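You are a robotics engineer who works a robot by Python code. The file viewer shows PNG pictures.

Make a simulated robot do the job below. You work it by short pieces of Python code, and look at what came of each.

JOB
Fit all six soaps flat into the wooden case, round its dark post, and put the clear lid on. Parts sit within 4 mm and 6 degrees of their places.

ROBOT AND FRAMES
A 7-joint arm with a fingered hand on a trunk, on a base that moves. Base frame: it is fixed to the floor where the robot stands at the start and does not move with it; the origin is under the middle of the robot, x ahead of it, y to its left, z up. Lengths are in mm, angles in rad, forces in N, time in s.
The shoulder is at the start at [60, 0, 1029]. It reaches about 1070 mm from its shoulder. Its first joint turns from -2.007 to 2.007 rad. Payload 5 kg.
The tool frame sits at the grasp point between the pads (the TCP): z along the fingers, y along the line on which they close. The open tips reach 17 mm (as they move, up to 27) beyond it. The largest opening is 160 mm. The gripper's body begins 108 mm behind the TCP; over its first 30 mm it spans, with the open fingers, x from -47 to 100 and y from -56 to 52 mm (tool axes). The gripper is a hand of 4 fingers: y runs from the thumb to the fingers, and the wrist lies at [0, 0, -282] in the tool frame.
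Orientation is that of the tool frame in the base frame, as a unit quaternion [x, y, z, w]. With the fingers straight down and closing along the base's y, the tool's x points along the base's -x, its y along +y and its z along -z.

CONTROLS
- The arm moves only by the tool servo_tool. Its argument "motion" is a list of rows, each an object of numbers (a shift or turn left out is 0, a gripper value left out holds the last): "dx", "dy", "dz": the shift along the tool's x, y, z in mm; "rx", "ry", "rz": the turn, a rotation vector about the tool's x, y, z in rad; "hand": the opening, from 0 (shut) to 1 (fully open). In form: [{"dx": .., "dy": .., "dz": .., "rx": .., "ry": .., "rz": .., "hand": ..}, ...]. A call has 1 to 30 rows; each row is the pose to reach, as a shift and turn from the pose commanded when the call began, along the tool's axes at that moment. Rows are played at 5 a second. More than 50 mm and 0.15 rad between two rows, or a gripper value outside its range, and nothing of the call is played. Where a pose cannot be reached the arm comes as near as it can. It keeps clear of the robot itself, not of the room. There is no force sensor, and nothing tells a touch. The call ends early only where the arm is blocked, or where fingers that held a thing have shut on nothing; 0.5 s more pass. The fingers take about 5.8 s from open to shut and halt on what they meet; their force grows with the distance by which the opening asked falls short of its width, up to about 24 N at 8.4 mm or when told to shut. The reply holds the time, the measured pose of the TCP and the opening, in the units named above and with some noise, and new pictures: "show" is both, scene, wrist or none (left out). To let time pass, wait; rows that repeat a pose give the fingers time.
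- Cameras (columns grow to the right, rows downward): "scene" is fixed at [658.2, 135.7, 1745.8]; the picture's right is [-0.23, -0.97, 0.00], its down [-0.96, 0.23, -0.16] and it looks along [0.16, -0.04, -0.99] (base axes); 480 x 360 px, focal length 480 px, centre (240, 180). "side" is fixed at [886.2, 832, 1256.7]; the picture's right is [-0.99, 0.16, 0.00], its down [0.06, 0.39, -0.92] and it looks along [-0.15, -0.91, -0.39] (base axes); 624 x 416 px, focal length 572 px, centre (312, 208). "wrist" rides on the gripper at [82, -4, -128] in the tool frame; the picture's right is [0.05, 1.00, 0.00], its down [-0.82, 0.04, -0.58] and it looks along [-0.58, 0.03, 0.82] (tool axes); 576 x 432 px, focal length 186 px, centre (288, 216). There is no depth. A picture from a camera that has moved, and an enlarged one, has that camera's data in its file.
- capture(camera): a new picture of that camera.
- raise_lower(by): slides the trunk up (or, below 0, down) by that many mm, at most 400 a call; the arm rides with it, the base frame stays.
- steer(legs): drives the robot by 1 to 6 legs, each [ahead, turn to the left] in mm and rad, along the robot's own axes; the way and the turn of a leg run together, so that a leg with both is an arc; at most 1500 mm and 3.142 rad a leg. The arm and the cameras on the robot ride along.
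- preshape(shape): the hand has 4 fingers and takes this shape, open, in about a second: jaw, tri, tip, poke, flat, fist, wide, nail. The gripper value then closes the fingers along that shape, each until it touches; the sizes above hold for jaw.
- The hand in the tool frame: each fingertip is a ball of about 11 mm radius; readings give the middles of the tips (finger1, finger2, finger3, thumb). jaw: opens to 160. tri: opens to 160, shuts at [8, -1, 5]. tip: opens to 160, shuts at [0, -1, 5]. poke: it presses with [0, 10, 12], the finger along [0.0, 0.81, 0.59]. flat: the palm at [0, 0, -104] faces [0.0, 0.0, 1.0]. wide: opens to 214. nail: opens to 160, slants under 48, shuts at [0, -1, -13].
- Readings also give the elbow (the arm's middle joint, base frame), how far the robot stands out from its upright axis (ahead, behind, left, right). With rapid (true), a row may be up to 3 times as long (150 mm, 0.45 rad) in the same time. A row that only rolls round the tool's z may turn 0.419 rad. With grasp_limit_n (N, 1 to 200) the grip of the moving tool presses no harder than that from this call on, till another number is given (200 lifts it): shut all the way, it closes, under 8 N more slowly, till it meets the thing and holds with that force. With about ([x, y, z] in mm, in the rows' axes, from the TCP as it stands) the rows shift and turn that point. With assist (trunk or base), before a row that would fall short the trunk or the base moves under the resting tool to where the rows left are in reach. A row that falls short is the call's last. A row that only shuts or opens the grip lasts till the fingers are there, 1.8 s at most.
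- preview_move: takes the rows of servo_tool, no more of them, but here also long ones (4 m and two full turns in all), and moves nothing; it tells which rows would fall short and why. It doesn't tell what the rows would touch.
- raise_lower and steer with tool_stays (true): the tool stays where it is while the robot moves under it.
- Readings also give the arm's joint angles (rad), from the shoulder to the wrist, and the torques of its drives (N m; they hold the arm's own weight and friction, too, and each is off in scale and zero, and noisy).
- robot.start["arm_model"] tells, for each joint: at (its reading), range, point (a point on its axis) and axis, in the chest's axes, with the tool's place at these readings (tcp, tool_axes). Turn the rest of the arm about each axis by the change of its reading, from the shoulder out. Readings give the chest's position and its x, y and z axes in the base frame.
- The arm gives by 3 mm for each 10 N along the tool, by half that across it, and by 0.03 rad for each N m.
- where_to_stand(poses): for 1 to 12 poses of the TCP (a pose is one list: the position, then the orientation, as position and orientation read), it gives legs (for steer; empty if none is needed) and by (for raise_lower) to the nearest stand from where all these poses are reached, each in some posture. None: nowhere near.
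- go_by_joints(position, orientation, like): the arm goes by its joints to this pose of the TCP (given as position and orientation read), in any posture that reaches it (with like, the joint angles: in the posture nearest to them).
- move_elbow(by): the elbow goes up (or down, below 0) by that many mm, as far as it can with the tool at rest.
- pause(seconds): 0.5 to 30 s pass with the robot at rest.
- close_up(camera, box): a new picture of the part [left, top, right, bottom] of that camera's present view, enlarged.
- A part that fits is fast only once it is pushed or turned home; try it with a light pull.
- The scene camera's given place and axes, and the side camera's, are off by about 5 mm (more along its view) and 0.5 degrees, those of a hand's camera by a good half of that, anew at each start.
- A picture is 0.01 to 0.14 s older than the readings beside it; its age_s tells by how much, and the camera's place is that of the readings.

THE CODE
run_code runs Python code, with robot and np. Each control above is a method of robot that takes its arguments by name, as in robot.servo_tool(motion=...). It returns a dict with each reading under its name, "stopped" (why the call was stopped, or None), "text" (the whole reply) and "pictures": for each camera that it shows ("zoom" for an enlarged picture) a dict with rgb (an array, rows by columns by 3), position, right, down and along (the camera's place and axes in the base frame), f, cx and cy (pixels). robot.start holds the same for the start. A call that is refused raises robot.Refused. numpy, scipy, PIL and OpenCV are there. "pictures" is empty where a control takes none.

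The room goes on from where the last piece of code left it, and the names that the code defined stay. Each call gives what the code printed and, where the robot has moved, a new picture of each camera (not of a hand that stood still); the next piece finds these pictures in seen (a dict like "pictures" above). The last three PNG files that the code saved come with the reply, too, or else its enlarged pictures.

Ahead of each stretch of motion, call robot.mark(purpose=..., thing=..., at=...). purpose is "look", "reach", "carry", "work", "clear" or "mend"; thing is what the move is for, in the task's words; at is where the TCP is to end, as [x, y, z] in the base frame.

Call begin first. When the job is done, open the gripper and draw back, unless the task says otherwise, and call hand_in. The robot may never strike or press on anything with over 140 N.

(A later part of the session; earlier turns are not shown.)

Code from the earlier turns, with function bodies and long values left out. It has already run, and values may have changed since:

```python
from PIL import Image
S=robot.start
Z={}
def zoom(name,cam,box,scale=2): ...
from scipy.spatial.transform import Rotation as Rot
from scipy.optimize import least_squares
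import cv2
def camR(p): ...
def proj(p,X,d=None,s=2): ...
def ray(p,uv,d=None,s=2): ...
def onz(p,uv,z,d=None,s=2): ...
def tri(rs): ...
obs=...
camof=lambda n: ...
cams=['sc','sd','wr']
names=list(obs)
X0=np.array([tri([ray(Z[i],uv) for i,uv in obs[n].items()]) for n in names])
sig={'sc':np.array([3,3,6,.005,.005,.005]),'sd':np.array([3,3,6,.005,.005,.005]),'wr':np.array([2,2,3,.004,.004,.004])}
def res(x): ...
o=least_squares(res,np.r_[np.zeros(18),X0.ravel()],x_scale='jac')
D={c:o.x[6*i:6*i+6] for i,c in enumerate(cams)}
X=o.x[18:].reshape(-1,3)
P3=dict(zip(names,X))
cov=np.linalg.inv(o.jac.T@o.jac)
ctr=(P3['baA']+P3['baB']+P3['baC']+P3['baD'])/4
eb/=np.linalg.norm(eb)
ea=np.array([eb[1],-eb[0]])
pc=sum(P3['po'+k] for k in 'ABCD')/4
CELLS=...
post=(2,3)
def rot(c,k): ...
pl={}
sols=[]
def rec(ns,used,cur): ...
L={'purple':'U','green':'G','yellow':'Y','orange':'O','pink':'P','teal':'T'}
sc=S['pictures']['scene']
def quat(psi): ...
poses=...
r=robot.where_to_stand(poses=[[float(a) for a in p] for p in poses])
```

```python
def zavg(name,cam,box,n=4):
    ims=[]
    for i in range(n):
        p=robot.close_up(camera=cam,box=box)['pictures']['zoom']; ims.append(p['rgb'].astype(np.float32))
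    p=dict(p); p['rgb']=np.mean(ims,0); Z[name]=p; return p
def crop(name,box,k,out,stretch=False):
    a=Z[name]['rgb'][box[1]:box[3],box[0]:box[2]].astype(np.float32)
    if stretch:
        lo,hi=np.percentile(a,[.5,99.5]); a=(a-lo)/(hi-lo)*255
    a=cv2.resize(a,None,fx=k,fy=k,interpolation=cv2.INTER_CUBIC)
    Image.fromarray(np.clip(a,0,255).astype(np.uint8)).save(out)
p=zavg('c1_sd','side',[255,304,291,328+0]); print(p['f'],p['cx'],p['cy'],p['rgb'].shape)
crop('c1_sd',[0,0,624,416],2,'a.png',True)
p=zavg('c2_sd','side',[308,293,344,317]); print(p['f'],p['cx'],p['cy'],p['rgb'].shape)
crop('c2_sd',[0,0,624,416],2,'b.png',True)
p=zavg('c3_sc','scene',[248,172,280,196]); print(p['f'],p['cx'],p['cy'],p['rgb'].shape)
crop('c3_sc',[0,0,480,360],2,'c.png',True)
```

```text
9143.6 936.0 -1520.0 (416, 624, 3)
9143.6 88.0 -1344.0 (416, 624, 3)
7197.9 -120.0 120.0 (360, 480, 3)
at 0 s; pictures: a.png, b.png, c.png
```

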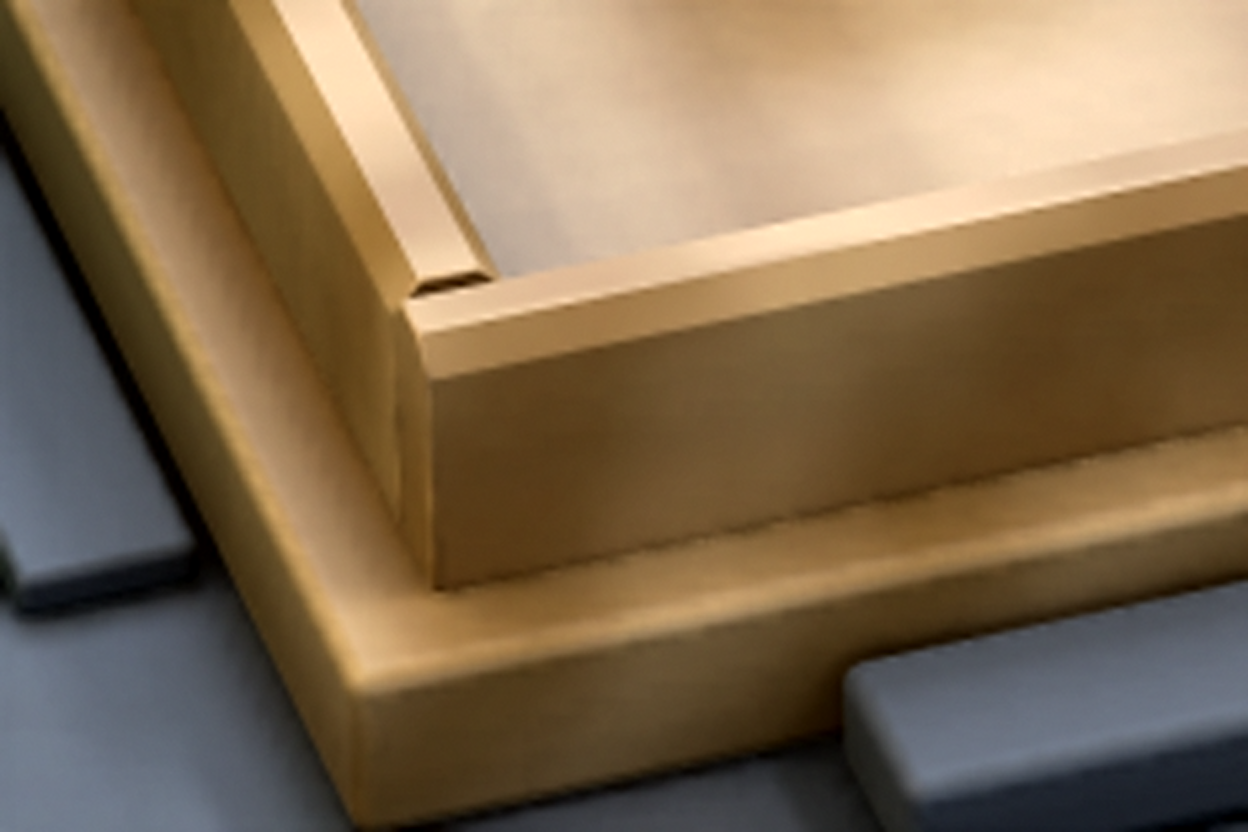

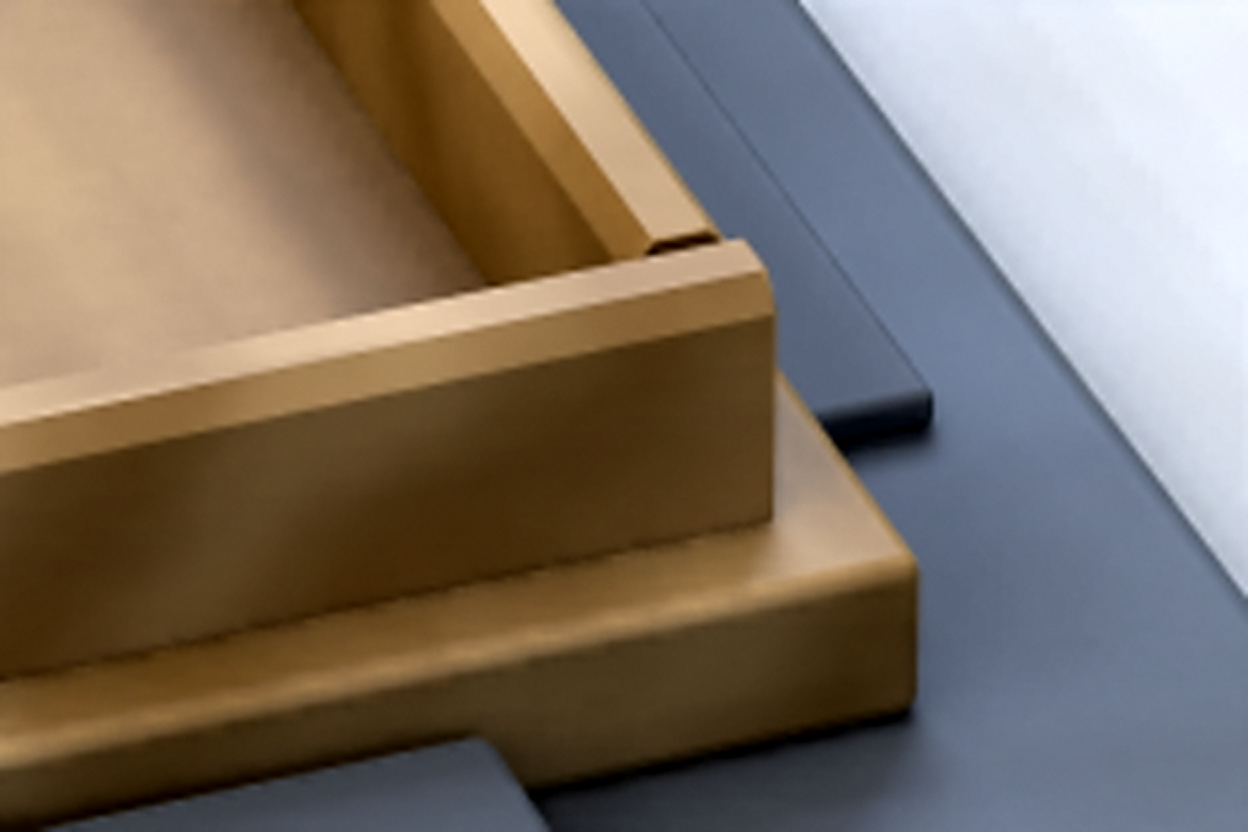

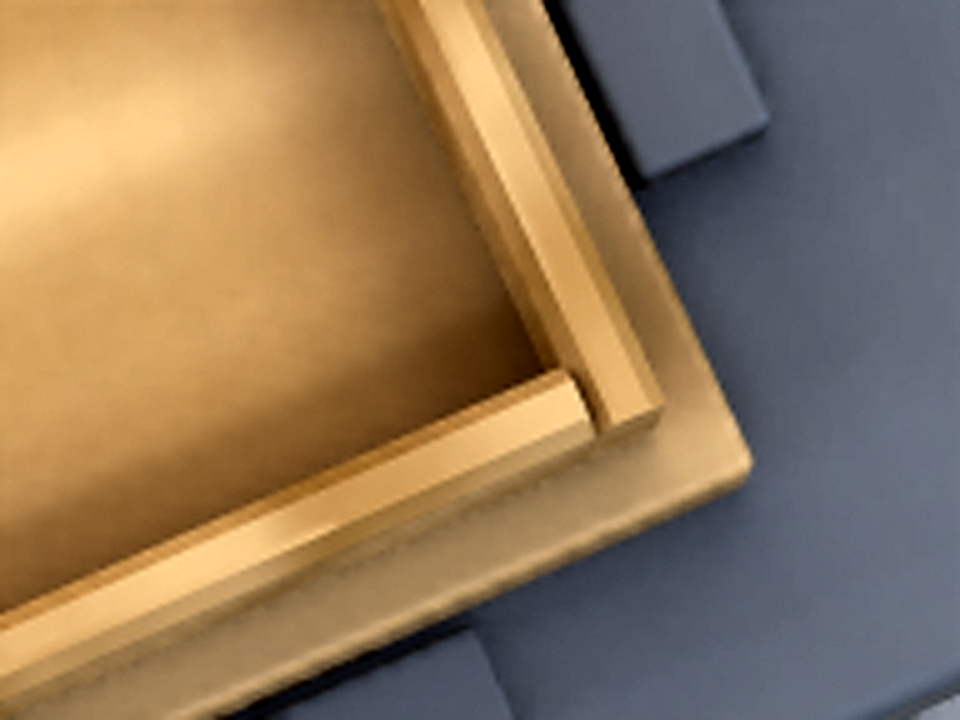

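```python
from scipy.ndimage import map_coordinates, gaussian_filter
def Rz(a): 
    a=np.radians(a); return np.array([[np.cos(a),-np.sin(a),0],[np.sin(a),np.cos(a),0],[0,0,1]])
def outline(cells):
    E={}
    cs=set(cells)
    for x,y in cells:
        if (x,y-1) not in cs: E[(x-.5,y-.5)]=(x+.5,y-.5)
        if (x+1,y) not in cs: E[(x+.5,y-.5)]=(x+.5,y+.5)
        if (x,y+1) not in cs: E[(x+.5,y+.5)]=(x-.5,y+.5)
        if (x-1,y) not in cs: E[(x-.5,y+.5)]=(x-.5,y-.5)
    s=min(E);V=[s]
    while E[V[-1]]!=s: V.append(E[V[-1]])
    V=np.array(V);n=len(V)
    V=np.array([V[i] for i in range(n) if abs((V[i]-V[i-1])@(V[(i+1)%n]-V[i]))<1e-6]);n=len(V)
    N=[]
    for i in range(n):
        e=V[(i+1)%n]-V[i];e=e/np.linalg.norm(e);N.append([e[1],-e[0]])
    return V,np.array(N)
OUT={n:outline(c) for n,c in CELLS.items()}
SQ=outline([(0,0)])
def prism_edges(V,N,z0,z1,r):
    E=[];n=len(V);up=np.array([0,0,1.])
    for i in range(n):
        a,b=V[i],V[(i+1)%n];m=np.r_[N[i],0];mp=np.r_[N[i-1],0]
        E.append(np.r_[a,z1,b,z1,m,up,r]);E.append(np.r_[a,z0,b,z0,m,-up,r])
        if mp[0]*m[1]-mp[1]*m[0]>0: E.append(np.r_[a,z0,a,z1,mp,m,r])
    return E
G=dict(p=20.,g=1.5,H=24.,r=1.0,zm=807.7,A0=50.4,B0=70.5,hb=8.,Ai=40.3,Bi=60.3,t=5.,hw=14.,cw=1.1,ch=2.,hp=12.,wp=9.25)
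def poly(n,G):
    V,N=OUT[n]; return V*G['p']-(N+np.roll(N,1,0))*G['g']/2,N
def model(n,G):
    """edges (k,13) and boxes in the object's frame (origin on its underside)"""
    if n in OUT:
        V,N=poly(n,G);E=prism_edges(V,N,0,G['H'],G['r']);h=(G['p']-G['g'])/2;B=[]
        cs=CELLS[n]
        for c in cs:
            for d in cs:
                if c<d and (abs(c[0]-d[0])+abs(c[1]-d[1])==1 or n=='purple'):
                    lo=np.minimum(c,d)*G['p']-h;hi=np.maximum(c,d)*G['p']+h;B.append(np.r_[lo,0,hi,G['H']])
        return np.array(E),np.array(B)
    if n=='case':
        V,N=SQ;hb=G['hb'];zt=hb+G['hw'];Ai,Bi,t,cw,ch=[G[k] for k in('Ai','Bi','t','cw','ch')]
        E=prism_edges(V*2*[G['A0'],G['B0']],N,0,hb,0.8);E=[e for e in E if e[5]>0]
        c=G['p']/2;w=G['wp']
        E+=[e for e in prism_edges(V*2*w+c,N,hb,hb+G['hp'],0.8) if e[5]>hb+1]
        up=np.array([0,0,1.])
        for m in N:
            m=np.r_[m,0];e=np.array([-m[1],m[0],0]);d=Ai if abs(m[0])>.5 else Bi;l=(Bi if abs(m[0])>.5 else Ai)-1
            no=(m*ch+up*cw)/np.hypot(ch,cw);ni=(-m*ch+up*cw)/np.hypot(ch,cw)
            for off,z,n1,n2 in[(d+cw,zt,ni,up),(d+t-cw,zt,no,up),(d,zt-ch,-m,ni),(d+t,zt-ch,m,no)]:
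                E.append(np.r_[m*off-e*l+up*z,m*off+e*l+up*z,n1,n2,0])
        B=[[-G['A0'],-G['B0'],0,G['A0'],G['B0'],hb],[c-w,c-w,hb,c+w,c+w,hb+G['hp']]]
        for k,zz in((0,zt-ch),(cw,zt)):
            B+=[[Ai+k,-Bi-t,hb,Ai+t-k,Bi+t,zz],[-Ai-t+k,-Bi-t,hb,-Ai-k,Bi+t,zz],[-Ai-t,Bi+k,hb,Ai+t,Bi+t-k,zz],[-Ai-t,-Bi-t+k,hb,Ai+t,-Bi-k,zz]]
        return np.array(E),np.array(B)
def campose(p,d):
    R=camR(p);C=np.array(p['position'],float)
    if d is not None: C=C+R.T@d[:3];R=Rot.from_rotvec(d[3:]).as_matrix()@R
    return C,R
def pj(p,CR,X):
    Y=(np.atleast_2d(X)-CR[0])@CR[1].T
    return np.c_[p['f']*Y[:,0]/Y[:,2]+p['cx'],p['f']*Y[:,1]/Y[:,2]+p['cy']]
def unit(v): return v/np.maximum(np.linalg.norm(v,axis=-1,keepdims=True),1e-12)
def edgepts(E,idx,tt,pose,C,sil=None):
    R,T=pose;e=E[idx];Cl=R.T@(C-T)
    P=e[:,0:3]+(e[:,3:6]-e[:,0:3])*tt[:,None];dr=unit(e[:,3:6]-e[:,0:3]);n1=e[:,6:9];n2=e[:,9:12];r=e[:,12:13]
    v=unit(Cl-P);f1=(v*n1).sum(1);f2=(v*n2).sum(1)
    if sil is None: sil=(f1*f2<0)
    m=unit(np.cross(dr,v));m*=np.sign((m*(n1+n2)).sum(1))[:,None]
    m=np.where(sil[:,None],m,unit(n1+n2))
    P=P-r*(n1+n2)+r*m
    return P@R.T+T,dr@R.T,f1,f2,sil,m@R.T
def hidden(P,C,objs,G,grow=-0.45,skip=None):
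    h=np.zeros(len(P),bool)
    for n,(R,T) in objs.items():
        if n==skip: continue
        Pl=(P-T)@R;Cl=R.T@(C-T);d=Cl-Pl;d[np.abs(d)<1e-9]=1e-9
        for b in model(n,G)[1]:
            t0=(b[:3]-grow-Pl)/d;t1=(b[3:]+grow-Pl)/d
            a=np.minimum(t0,t1).max(1);c=np.maximum(t0,t1).min(1)
            h|=(a<c)&(c>0)&(a<1)
    return h
HUE={'purple':268,'green':98,'yellow':50,'orange':26,'pink':322,'teal':187}
def samp(img,uv): return np.stack([map_coordinates(img[...,k],[uv[...,1]-.5,uv[...,0]-.5],order=1,mode='nearest') for k in range(3)],-1)
def segdist(P,C,a,b):
    best=np.full(len(P),1e9);d=C-P;L=(d*d).sum(1)
    for s in np.linspace(0,1,14):
        q=a+(b-a)*s;t=np.clip(((q-P)*d).sum(1)/L,0,1);best=np.minimum(best,np.linalg.norm(P+d*t[:,None]-q,axis=1))
    return best
def match(p,CR,n,objs,G,rng_mm,step=1.5,crease=True):
    if '_s' not in p: p['_s']=gaussian_filter(p['rgb'].astype(np.float32),(.7,.7,0))
    img=p['_s'];E,_=model(n,G);idx=[];tt=[]
    for i,e in enumerate(E):
        L=np.linalg.norm(e[3:6]-e[:3]);k=np.arange(2.,L-1.9,step)/L;idx+=[i]*len(k);tt+=list(k)
    idx=np.array(idx);tt=np.array(tt);C=CR[0]
    P,dr,f1,f2,sil,m=edgepts(E,idx,tt,objs[n],C)
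    ok=(sil&(np.maximum(f1,f2)>.06))|(crease&(np.minimum(f1,f2)>.12))
    ok&=~hidden(P+m*.3,C,{n:objs[n]},G)&~hidden(P,C,objs,G,grow=.3,skip=n)
    for a,b,rad in p.get('occ',[]): ok&=segdist(P,C,a,b)>rad
    uv=pj(p,CR,P);h,w=img.shape[:2];dep=(P-C)@CR[1][2]
    ok&=(uv[:,0]>5)&(uv[:,0]<w-5)&(uv[:,1]>5)&(uv[:,1]<h-5)&(dep>20)
    if ok.sum()<3: return None
    idx,tt,P,dr,sil,m,uv,dep=[a[ok] for a in(idx,tt,P,dr,sil,m,uv,dep)]
    td=unit(pj(p,CR,P+dr*.1)-uv);nn=np.c_[-td[:,1],td[:,0]];nn*=np.where(((pj(p,CR,P+m*.1)-uv)*nn).sum(1)<0,-1,1)[:,None]
    ppm=p['f']/dep;R=max(rng_mm*np.median(ppm),1.5)+1;s=np.arange(-R,R+.01,.25)
    prof=np.mean([samp(img,uv[:,None]+nn[:,None]*s[None,:,None]+td[:,None]*k) for k in(-1.5,0,1.5)],0)
    g=np.linalg.norm(prof[:,6:]-prof[:,:-6],axis=2)/1.5;sg=s[3:-3]
    j=(g*np.exp(-.5*(sg/R)**2)).argmax(1);ar=np.arange(len(j))
    for _ in range(3):
        jj=np.clip(j,1,len(sg)-2);j=np.where(g[ar,jj+1]>g[ar,j],jj+1,np.where(g[ar,jj-1]>g[ar,j],jj-1,j))
    ok=(j>1)&(j<len(sg)-2)&(g[ar,j]>4);j=np.clip(j,2,len(sg)-3)
    a,b,c=g[ar,j-2],g[ar,j],g[ar,j+2];off=sg[j]+.5*np.clip(.5*(a-c)/np.minimum(a-2*b+c,-1e-6),-1,1)
    q=uv+nn*off[:,None]
    ins=samp(img,q-nn*2.5);hsv=cv2.cvtColor((ins[None]/255).astype(np.float32),cv2.COLOR_RGB2HSV)[0]
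    hu=HUE.get(n,34);ok&=(np.abs((hsv[:,0]-hu+180)%360-180)<24)&(hsv[:,1]>.2)
    if ok.sum()<3: return None
    return dict(n=n,idx=idx[ok],tt=tt[ok],sil=sil[ok],q=q[ok],nn=nn[ok],ppm=ppm[ok],w=np.where(sil[ok]|(E[idx[ok],12]==0),1,.35))
def mres(p,CR,M,E,pose):
    P=edgepts(E,M['idx'],M['tt'],pose,CR[0],M['sil'])[0]
    return ((pj(p,CR,P)-M['q'])*M['nn']).sum(1)*M['w']/np.hypot(.3,.08*M['ppm'])
def draw(p,CR,objs,G,out,k=2,only=None,Ms=None):
    a=cv2.resize(np.clip(p['rgb'],0,255).astype(np.uint8),None,fx=k,fy=k,interpolation=cv2.INTER_CUBIC)
    for n in (only or objs):
        E,_=model(n,G);idx=np.repeat(np.arange(len(E)),30);tt=np.tile(np.linspace(.02,.98,30),len(E))
        P,dr,f1,f2,sil,m=edgepts(E,idx,tt,objs[n],CR[0]);ok=(np.maximum(f1,f2)>0)&~hidden(P+m*.3,CR[0],objs,G)
        for u in pj(p,CR,P[ok])*k:
            if 0<=u[0]<a.shape[1] and 0<=u[1]<a.shape[0]: a[int(u[1]),int(u[0])]=(255,255,255)
    for M in Ms or []:
        for u in M['q']*k:
            if 0<=u[0]<a.shape[1] and 0<=u[1]<a.shape[0]: cv2.circle(a,(int(u[0]),int(u[1])),1,(255,0,0),-1)
    Image.fromarray(a).save(out)
# initial poses (x,y,yaw)
def fit2(n,pts,y0):
    V,_=poly(n,G);pts=np.array([P3[k][:2] for k in pts]);c=pts.mean(0)-Rz(y0)[:2,:2]@V.mean(0)
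    def f(x):
        W=V@Rz(x[2])[:2,:2].T+x[:2];d=pts[:,None]-W[None];j=np.linalg.norm(d,axis=2).argmin(1);return d[np.arange(len(j)),j].ravel()
    o=least_squares(f,np.r_[c,y0]);print(n,o.x,np.abs(o.fun).max());return o.x
PO={n:fit2(n,[k for k in P3 if k[:2]==n[:2]],y) for n,y in[('purple',4),('green',-4),('yellow',0),('orange',-38),('pink',4),('teal',23)]}
PO['case']=np.array([811.4,118.7,11.])
```

```text
purple [935.01 162.01   4.42] 0.22928278770990573
green [892.45 154.39  -4.42] 0.45842835147414007
yellow [905.75 102.45   0.37] 0.21479461814578826
orange [851.11 -26.38 -37.8 ] 0.20864125698028602
pink [951.87  -0.57   3.87] 0.4638827032008521
teal [772.66 297.35  23.24] 0.22788648429491332
at 0 s; pictures: none, as the robot has not moved
```

```python
import time
def flat(n,v,G): return (Rz(v[2]),np.array([v[0],v[1],G['zm']+(v[3] if len(v)>3 else 0)]))
# views: list of (picture, camera, state dict name->pose key, shot id)
POSE={n+'0':PO[n].copy() for n in PO}
st0={n:n+'0' for n in PO}
VIEWS=[(Z[k],camof(k),st0,'w0') for k in ['case_sc','pgy_sc','po_sc','t_sc','case_sd','pgy_sd','po_sd','t_sd','all_wr']]
SH={}
def bundle(views,gk,rngs=(1.5,.7),verbose=True,extra=None):
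    global G,D
    pk=sorted({k for v in views for k in v[2].values()});sk=sorted({v[3] for v in views if v[1]=='wr'})
    for s in sk: SH.setdefault(s,np.zeros(6))
    def unpack(x):
        Dd={c:x[6*i:6*i+6] for i,c in enumerate(cams)};g=dict(G);g.update(zip(gk,x[18:18+len(gk)]));o=18+len(gk)
        ps={k:np.r_[x[o+3*i:o+3*i+3],POSE[k][3:]] for i,k in enumerate(pk)};o+=3*len(pk)
        sh={k:x[o+6*i:o+6*i+6] for i,k in enumerate(sk)}
        return Dd,g,ps,sh
    x=np.r_[np.concatenate([D[c] for c in cams]),[G[k] for k in gk],np.concatenate([POSE[k][:3] for k in pk]),np.concatenate([SH[k] for k in sk])]
    for rg in rngs:
        Dd,g,ps,sh=unpack(x);MM=[]
        for p,c,st,s in views:
            CR=campose(p,Dd[c]+(sh[s] if c=='wr' else 0));objs={n:flat(n,ps[k],g) for n,k in st.items()}
            MM.append([m for m in(match(p,CR,n,objs,g,min(rg,.8) if n=='case' else rg,step=2.) for n in st) if m])
        def f(x):
            Dd,g,ps,sh=unpack(x);Es={n:model(n,g)[0] for n in PO};r=[]
            for (p,c,st,s),Ms in zip(views,MM):
                CR=campose(p,Dd[c]+(sh[s] if c=='wr' else 0))
                for M in Ms: r.append(mres(p,CR,M,Es[M['n']],flat(M['n'],ps[st[M['n']]],g)))
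            r=np.concatenate(r);r=np.sign(r)*np.sqrt(2*np.log1p(r*r/2))*.35
            return np.r_[r,np.concatenate([Dd[c]/sig[c] for c in cams]),np.concatenate([sh[k]/np.array([.3,.3,.3,.001,.001,.001]) for k in sk]),extra(Dd,g,ps) if extra else []]
        o=least_squares(f,x,x_scale='jac',max_nfev=15);x=o.x
    D,G,ps,sh=unpack(x);POSE.update(ps);SH.update(sh)
    sd=np.sqrt(np.diag(np.linalg.pinv(o.jac.T@o.jac,rcond=1e-15)))
    if verbose:
        print('n',len(o.fun),'rms',np.std(o.fun)/.35)
        for i,c in enumerate(cams): print(c,D[c][:3],np.degrees(D[c][3:]),'+-',sd[6*i:6*i+3])
        print({k:(round(G[k],2),round(sd[18+i],2)) for i,k in enumerate(gk)})
        for i,k in enumerate(pk): print(k,POSE[k],sd[18+len(gk)+3*i:][:3])
        for k in sk: print(k,SH[k][:3],np.degrees(SH[k][3:]))
    return MM
t0=time.time()
MM=bundle(VIEWS,list(G),rngs=(1.5,.7,.5));print(time.time()-t0)
objs={n:flat(n,POSE[k],G) for n,k in st0.items()}
draw(Z['case_sc'],campose(Z['case_sc'],D['sc']),objs,G,'a.png')
draw(Z['case_sd'],campose(Z['case_sd'],D['sd']),objs,G,'b.png')
draw(Z['all_wr'],campose(Z['all_wr'],D['wr']),objs,G,'c.png')
```

```text
n 4339 rms 0.7719949623282114
sc [ 1.41 -2.29 -0.2 ] [0.38 0.02 0.13] +- [2.   1.93 3.61]
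sd [ 1.65 -0.98 -1.68] [ 0.3  -0.01 -0.12] +- [2.21 2.07 4.28]
wr [ 0.72 -0.39  1.15] [-0.16  0.12 -0.09] +- [1.75 1.72 2.1 ]
{'p': (np.float64(20.03), np.float64(0.1)), 'g': (np.float64(0.95), np.float64(0.06)), 'H': (np.float64(23.62), np.float64(0.15)), 'r': (np.float64(1.32), np.float64(0.12)), 'zm': (np.float64(809.11), np.float64(2.43)), 'A0': (np.float64(50.66), np.float64(0.25)), 'B0': (np.float64(70.8), np.float64(0.34)), 'hb': (np.float64(7.22), np.float64(0.12)), 'Ai': (np.float64(40.69), np.float64(0.2)), 'Bi': (np.float64(61.01), np.float64(0.3)), 't': (np.float64(4.28), np.float64(0.1)), 'hw': (np.float64(14.0), np.float64(0.13)), 'cw': (np.float64(0.88), np.float64(0.05)), 'ch': (np.float64(3.34), np.float64(0.06)), 'hp': (np.float64(13.09), np.float64(0.3)), 'wp': (np.float64(9.44), np.float64(0.08))}
case0 [809.64 119.8   10.92] [1.95 1.77 0.13]
green0 [890.42 155.38  -4.82] [2.17 1.87 0.16]
orange0 [849.28 -25.14 -37.68] [2.15 1.85 0.23]
pink0 [949.84   0.61   3.91] [2.45 1.91 0.15]
purple0 [932.92 162.94   4.1 ] [2.3  1.92 0.21]
teal0 [770.91 297.9   23.27] [1.81 2.06 0.17]
yellow0 [903.68 103.52   0.32] [2.23 1.84 0.16]
w0 [ 0.02 -0.01  0.01] [-0.01  0.01 -0.01]
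35.80336117744446
at 0 s; pictures: a.png, b.png, c.png
```

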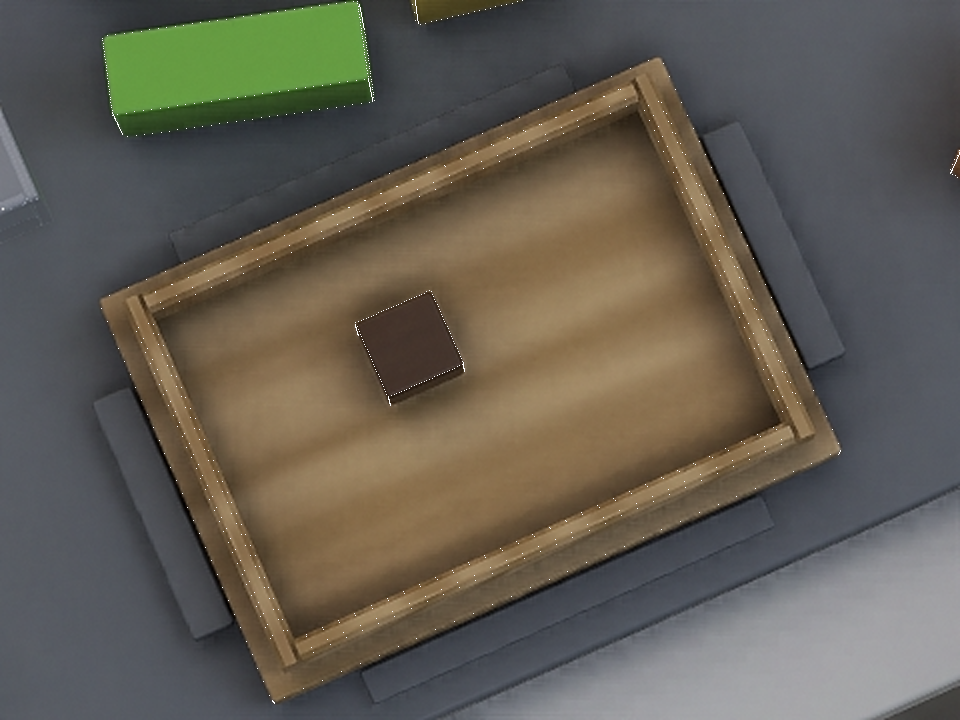

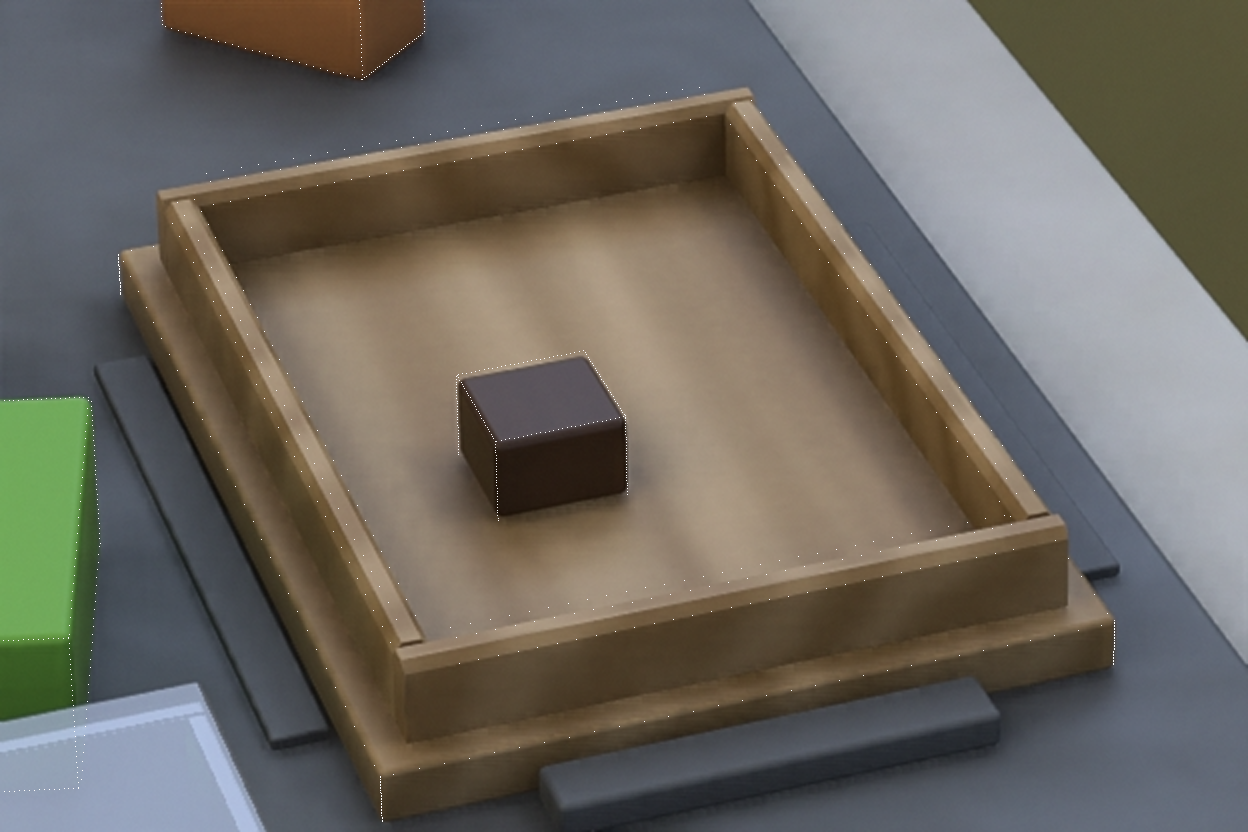

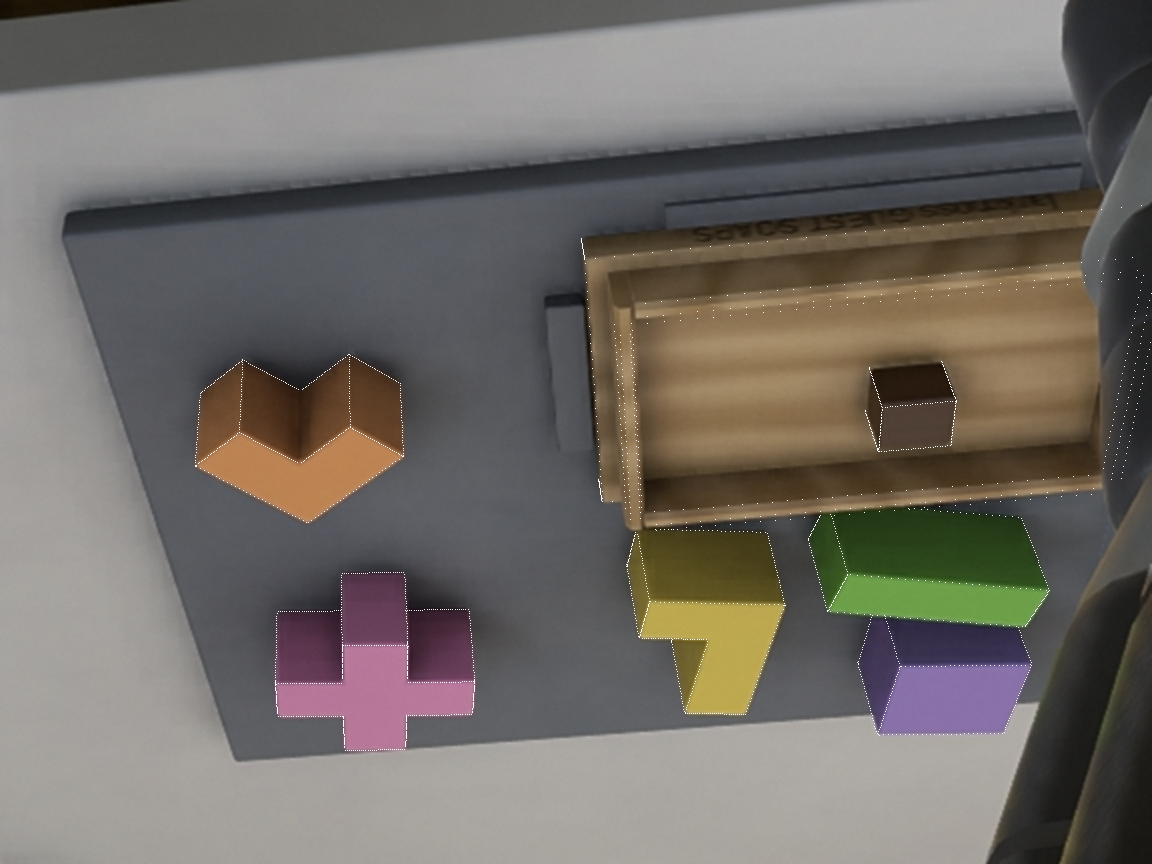

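```python
G.update(hb=8.,hw=12.,hp=12.,ch=2.2,cw=1.,t=4.6,Ai=40.5,Bi=60.5,wp=9.3)
for k,(c,b) in {'case_sc':('scene',[180,139,284,217]),'case_sd':('side',[232,254,343,328])}.items(): zavg(k+'2',c,b)
VIEWS=[(Z[k],k.split('_')[-1][:2],st0,'w0') for k in ['case_sc2','pgy_sc','po_sc','t_sc','case_sd2','pgy_sd','po_sd','t_sd','all_wr']]
MM=bundle(VIEWS,list(G),rngs=(.7,.5,.5))
objs={n:flat(n,POSE[k],G) for n,k in st0.items()}
draw(Z['case_sc2'],campose(Z['case_sc2'],D['sc']),objs,G,'a.png',Ms=MM[0])
draw(Z['case_sd2'],campose(Z['case_sd2'],D['sd']),objs,G,'b.png',Ms=MM[4])
draw(Z['pgy_sc'],campose(Z['pgy_sc'],D['sc']),objs,G,'c.png',Ms=MM[1])
lid={'A':((102,299),(303,773)),'B':((667,59),(165,181)),'C':((836,447),(763,59)),'D':((266,694),(1009,602)),'K':((450,353),(551,269))}
LP={k:tri([ray(Z['lid_sc'],a,D['sc']),ray(Z['lid_sd'],b,D['sd'])]) for k,(a,b) in lid.items()}
print(LP)
for a,b in('AB','DC','AD','BC'):
    d=LP[a]-LP[b];print(np.linalg.norm(d),np.degrees(np.arctan2(d[1],d[0])))
```

```text
n 5018 rms 0.5283359232445317
sc [ 0.07  0.13 -0.36] [ 0.22 -0.04  0.06] +- [1.98 1.88 3.61]
sd [ 0.97 -0.57 -1.77] [ 0.27 -0.03 -0.14] +- [2.21 2.06 4.27]
wr [-0.16  0.23  1.25] [-0.18  0.01 -0.1 ] +- [1.74 1.71 2.1 ]
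{'p': (np.float64(20.03), np.float64(0.1)), 'g': (np.float64(0.97), np.float64(0.06)), 'H': (np.float64(23.61), np.float64(0.15)), 'r': (np.float64(1.3), np.float64(0.12)), 'zm': (np.float64(809.42), np.float64(2.42)), 'A0': (np.float64(50.73), np.float64(0.25)), 'B0': (np.float64(70.81), np.float64(0.34)), 'hb': (np.float64(7.18), np.float64(0.12)), 'Ai': (np.float64(40.64), np.float64(0.2)), 'Bi': (np.float64(60.72), np.float64(0.29)), 't': (np.float64(5.05), np.float64(0.04)), 'hw': (np.float64(12.52), np.float64(0.11)), 'cw': (np.float64(1.18), np.float64(0.02)), 'ch': (np.float64(1.58), np.float64(0.04)), 'hp': (np.float64(12.92), np.float64(0.31)), 'wp': (np.float64(9.4), np.float64(0.07))}
case0 [809.89 120.06  10.84] [1.94 1.77 0.13]
green0 [890.79 155.58  -4.86] [2.15 1.87 0.15]
orange0 [849.52 -25.04 -37.74] [2.14 1.84 0.23]
pink0 [950.12   0.69   3.85] [2.43 1.9  0.15]
purple0 [933.32 163.13   4.12] [2.29 1.92 0.2 ]
teal0 [771.44 298.2   23.22] [1.8  2.05 0.17]
yellow0 [904.02 103.67   0.29] [2.22 1.84 0.16]
w0 [-0.    0.01  0.01] [-0.01  0.   -0.01]
{'A': array([939.34, 360.95, 835.99]), 'B': array([965.37, 224.48, 837.62]), 'C': array([868.31, 205.67, 837.48]), 'D': array([842.32, 341.91, 834.85]), 'K': array([903.83, 283.13, 856.07])}
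138.94108141844202 100.79669060695927
138.7214236932553 100.80178691700335
98.88108711427701 11.105564416307686
98.86133495740401 10.969414753342717
at 0 s; pictures: a.png, b.png, c.png
```

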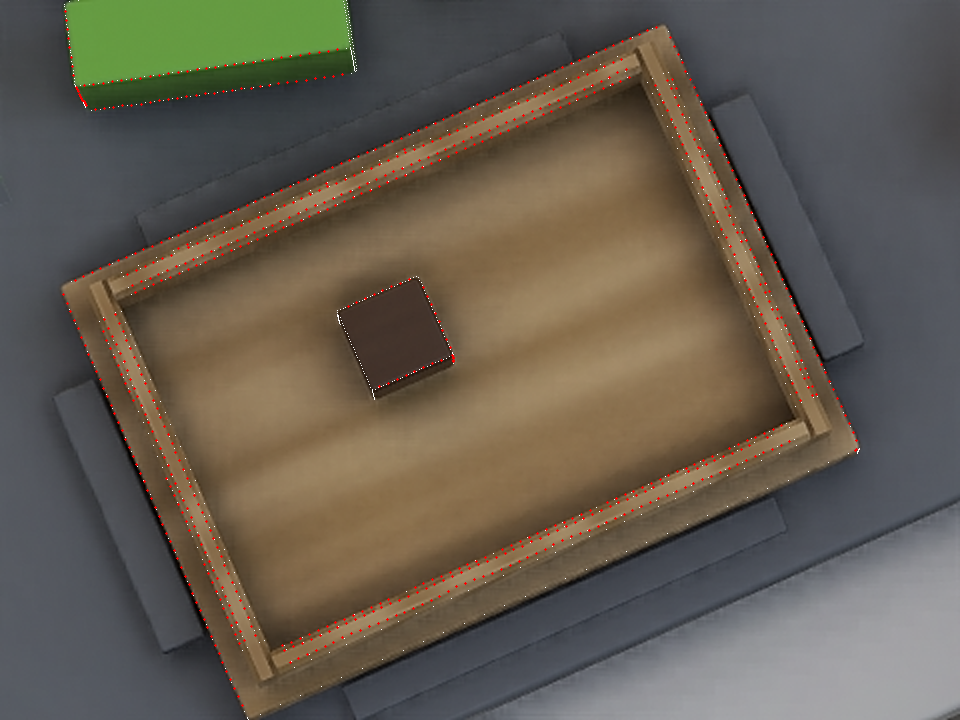

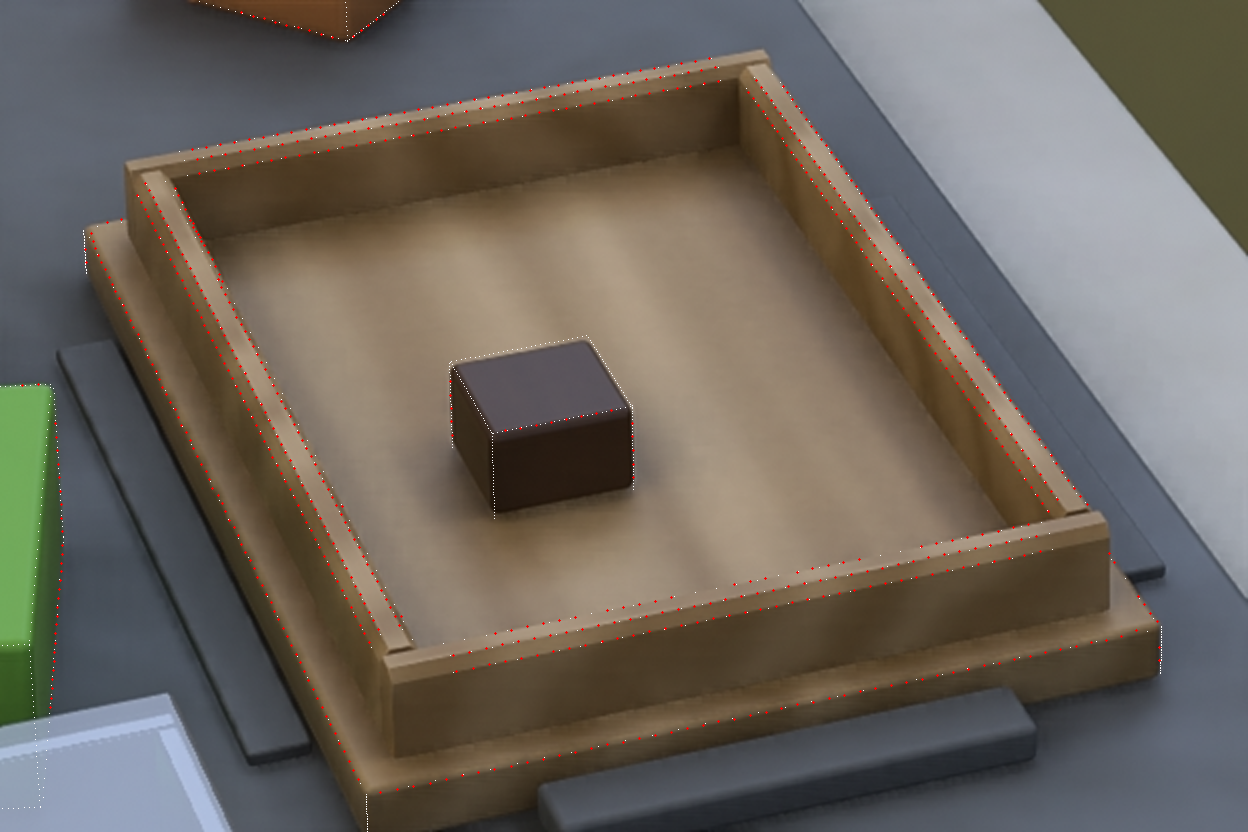

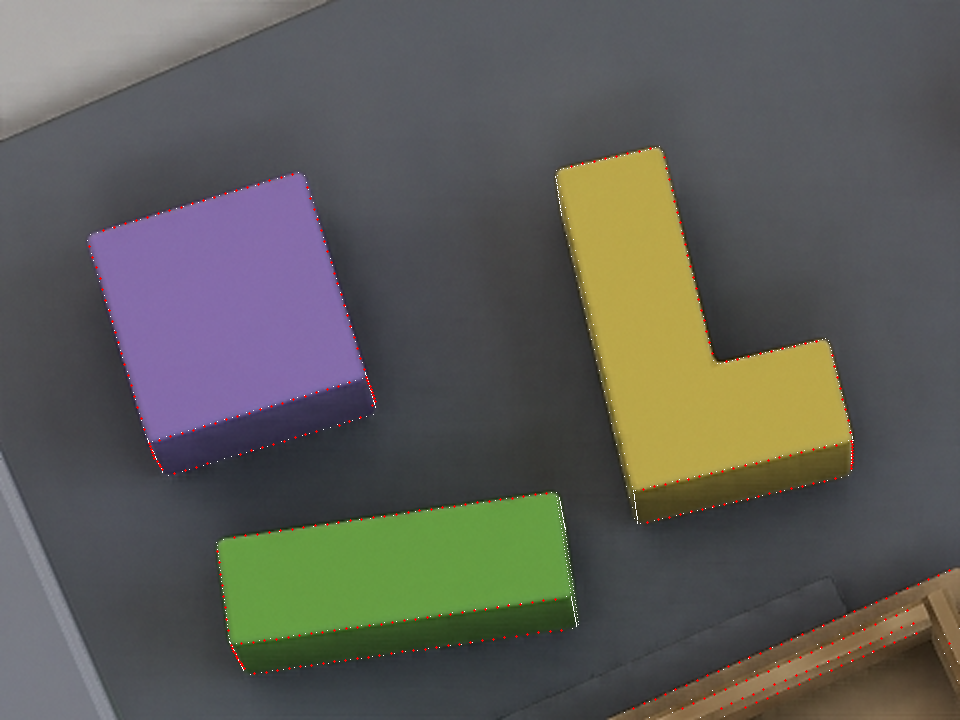

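```python
for i in range(4):
    r=robot.capture(camera='wrist');p=r['pictures']['wrist']
    print([k for k in r],r['text'][:200]) if i==0 else None
    print(r.get('position'),r.get('orientation'),p['position'],[list(np.round(p[k],4)) for k in('right','along')])
r=robot.preview_move(motion=[{'dx':-50}]);print(r['text'],list(r))
```

```text
['stopped', 'text', 'taken', 'pictures'] taken
None None [ 461.7  -40.4 1100. ] [[np.float64(-0.0529), np.float64(0.9986), np.float64(0.0021)], [np.float64(0.5765), np.float64(0.0323), np.float64(-0.8165)]]
None None [ 461.7  -40.4 1100. ] [[np.float64(-0.0529), np.float64(0.9986), np.float64(0.0021)], [np.float64(0.5765), np.float64(0.0323), np.float64(-0.8165)]]
None None [ 461.7  -40.4 1100. ] [[np.float64(-0.0529), np.float64(0.9986), np.float64(0.0021)], [np.float64(0.5765), np.float64(0.0323), np.float64(-0.8165)]]
None None [ 461.7  -40.4 1100. ] [[np.float64(-0.0529), np.float64(0.9986), np.float64(0.0021)], [np.float64(0.5765), np.float64(0.0323), np.float64(-0.8165)]]
every row is in reach
fingertips at the last pose, as now bent (base frame): [[564.0, 53.0, 966.0], [594.0, 53.0, 966.0], [624.0, 53.0, 966.0], [594.0, -129.0, 969.0]] ['stopped', 'text', 'every row is in reach', 'fingertips at the last pose, as now bent (base frame)', 'pictures']
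at 0 s; pictures: scene, wrist, side
```

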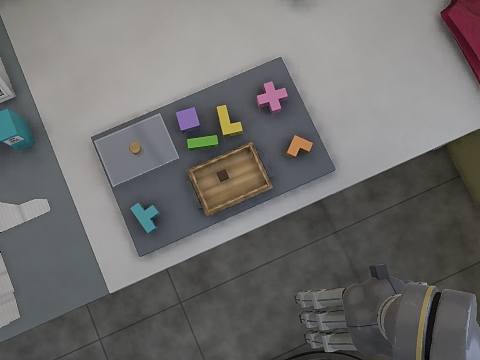

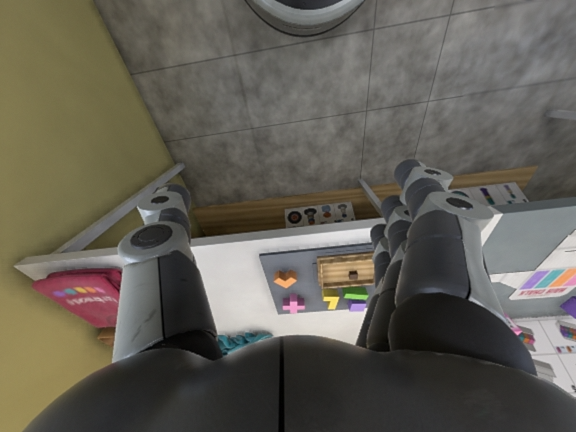

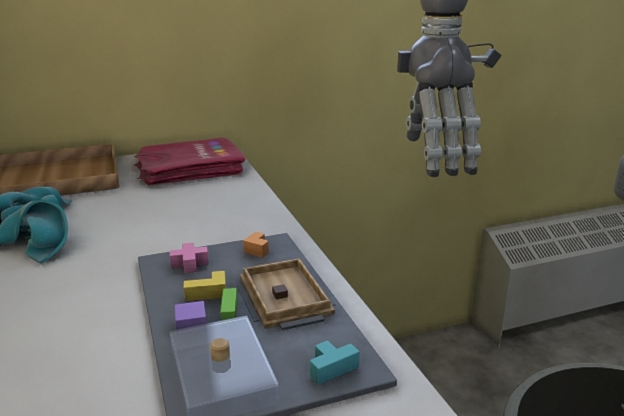

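```python
zavg('lid_sc2','scene',[84,110,188,188],8);zavg('lid_sd2','side',[152,312,308,416],8)
Rdown=Rot.from_quat([0,1,0,0]).as_matrix()
w0=S['pictures']['wrist'];tcp0=np.array([543.7,-36.8,972.5])
MC=Rdown.T@(w0['position']-tcp0);MR=camR(w0)@Rdown   # camera in tool frame
def tcp_from(p):
    R=camR(p).T@MR;return p['position']-R@MC,R
def ypr(R):
    A=R@Rdown.T;y=np.degrees(np.arctan2(A[1,0],A[0,0]));return np.r_[y,np.degrees(Rot.from_matrix(A@Rz(-y)).as_rotvec()[:2])]
def now():
    p=robot.capture(camera='wrist')['pictures']['wrist'];return tcp_from(p)
robot.mark(purpose='reach',thing='orange soap',at=[842,-30,833])
r=robot.steer(legs=[[270,0.16]]);print(r['text'])
r=robot.preshape(shape='tip');print(r['text'])
T,R=now();print(T,ypr(R),MC)
```

```text
clock: 2.1
position: [814.5, 64.5, 972.4]
orientation: [-0.074, 0.997, 0.0, 0.0]
finger_gap: 159.8
shape: jaw
fingertips: [[30.1, 89.5, 6.0], [0.1, 90.1, 6.2], [-30.6, 89.8, 5.9], [-0.4, -91.5, 3.7]]
joint angles: [0.178, 0.206, 0.115, 1.841, -0.386, 1.29, -1.983]
joint torques: [-0.34, -16.06, 0.7, -11.45, 0.17, 0.69, -0.18]
elbow: [448.7, 26.9, 1401.8]
trunk travel left (down, up): [-638.0, 352.0]
robot x, y, heading: [273.6, 17.0, 0.147]
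stands out: [605.0, 302.0, 345.0, 345.0]
chest position: [271.0, 20.5, 1029.8]
chest axes: [[0.9889, 0.1483, -0.0004], [-0.1483, 0.9889, 0.0], [0.0004, 0.0001, 1.0]]
clock: 3.0
position: [813.2, 64.4, 972.3]
orientation: [-0.074, 0.997, 0.0, 0.0]
finger_gap: 159.8
shape: tip
fingertips: [[30.5, 122.0, -13.8], [0.1, 90.1, 6.2], [-30.8, 121.7, -13.0], [-0.1, -92.7, 4.3]]
joint angles: [0.178, 0.206, 0.115, 1.841, -0.386, 1.29, -1.984]
joint torques: [-0.26, -16.03, -0.07, -10.54, 0.14, 0.74, -0.2]
elbow: [448.7, 26.9, 1401.8]
trunk travel left (down, up): [-638.0, 352.0]
robot x, y, heading: [273.3, 16.9, 0.147]
stands out: [604.0, 302.0, 345.0, 345.0]
chest position: [270.5, 20.5, 1029.8]
chest axes: [[0.9889, 0.1485, -0.0001], [-0.1485, 0.9889, 0.0], [0.0001, 0.0001, 1.0]]
[814.24  64.27 973.77] [ 8.47 -0.12 -0.07] [  82.    -3.6 -127.5]
at 3 s; pictures: scene, wrist, side, 058_zoom.png, 059_zoom.png, 060_zoom.png
```

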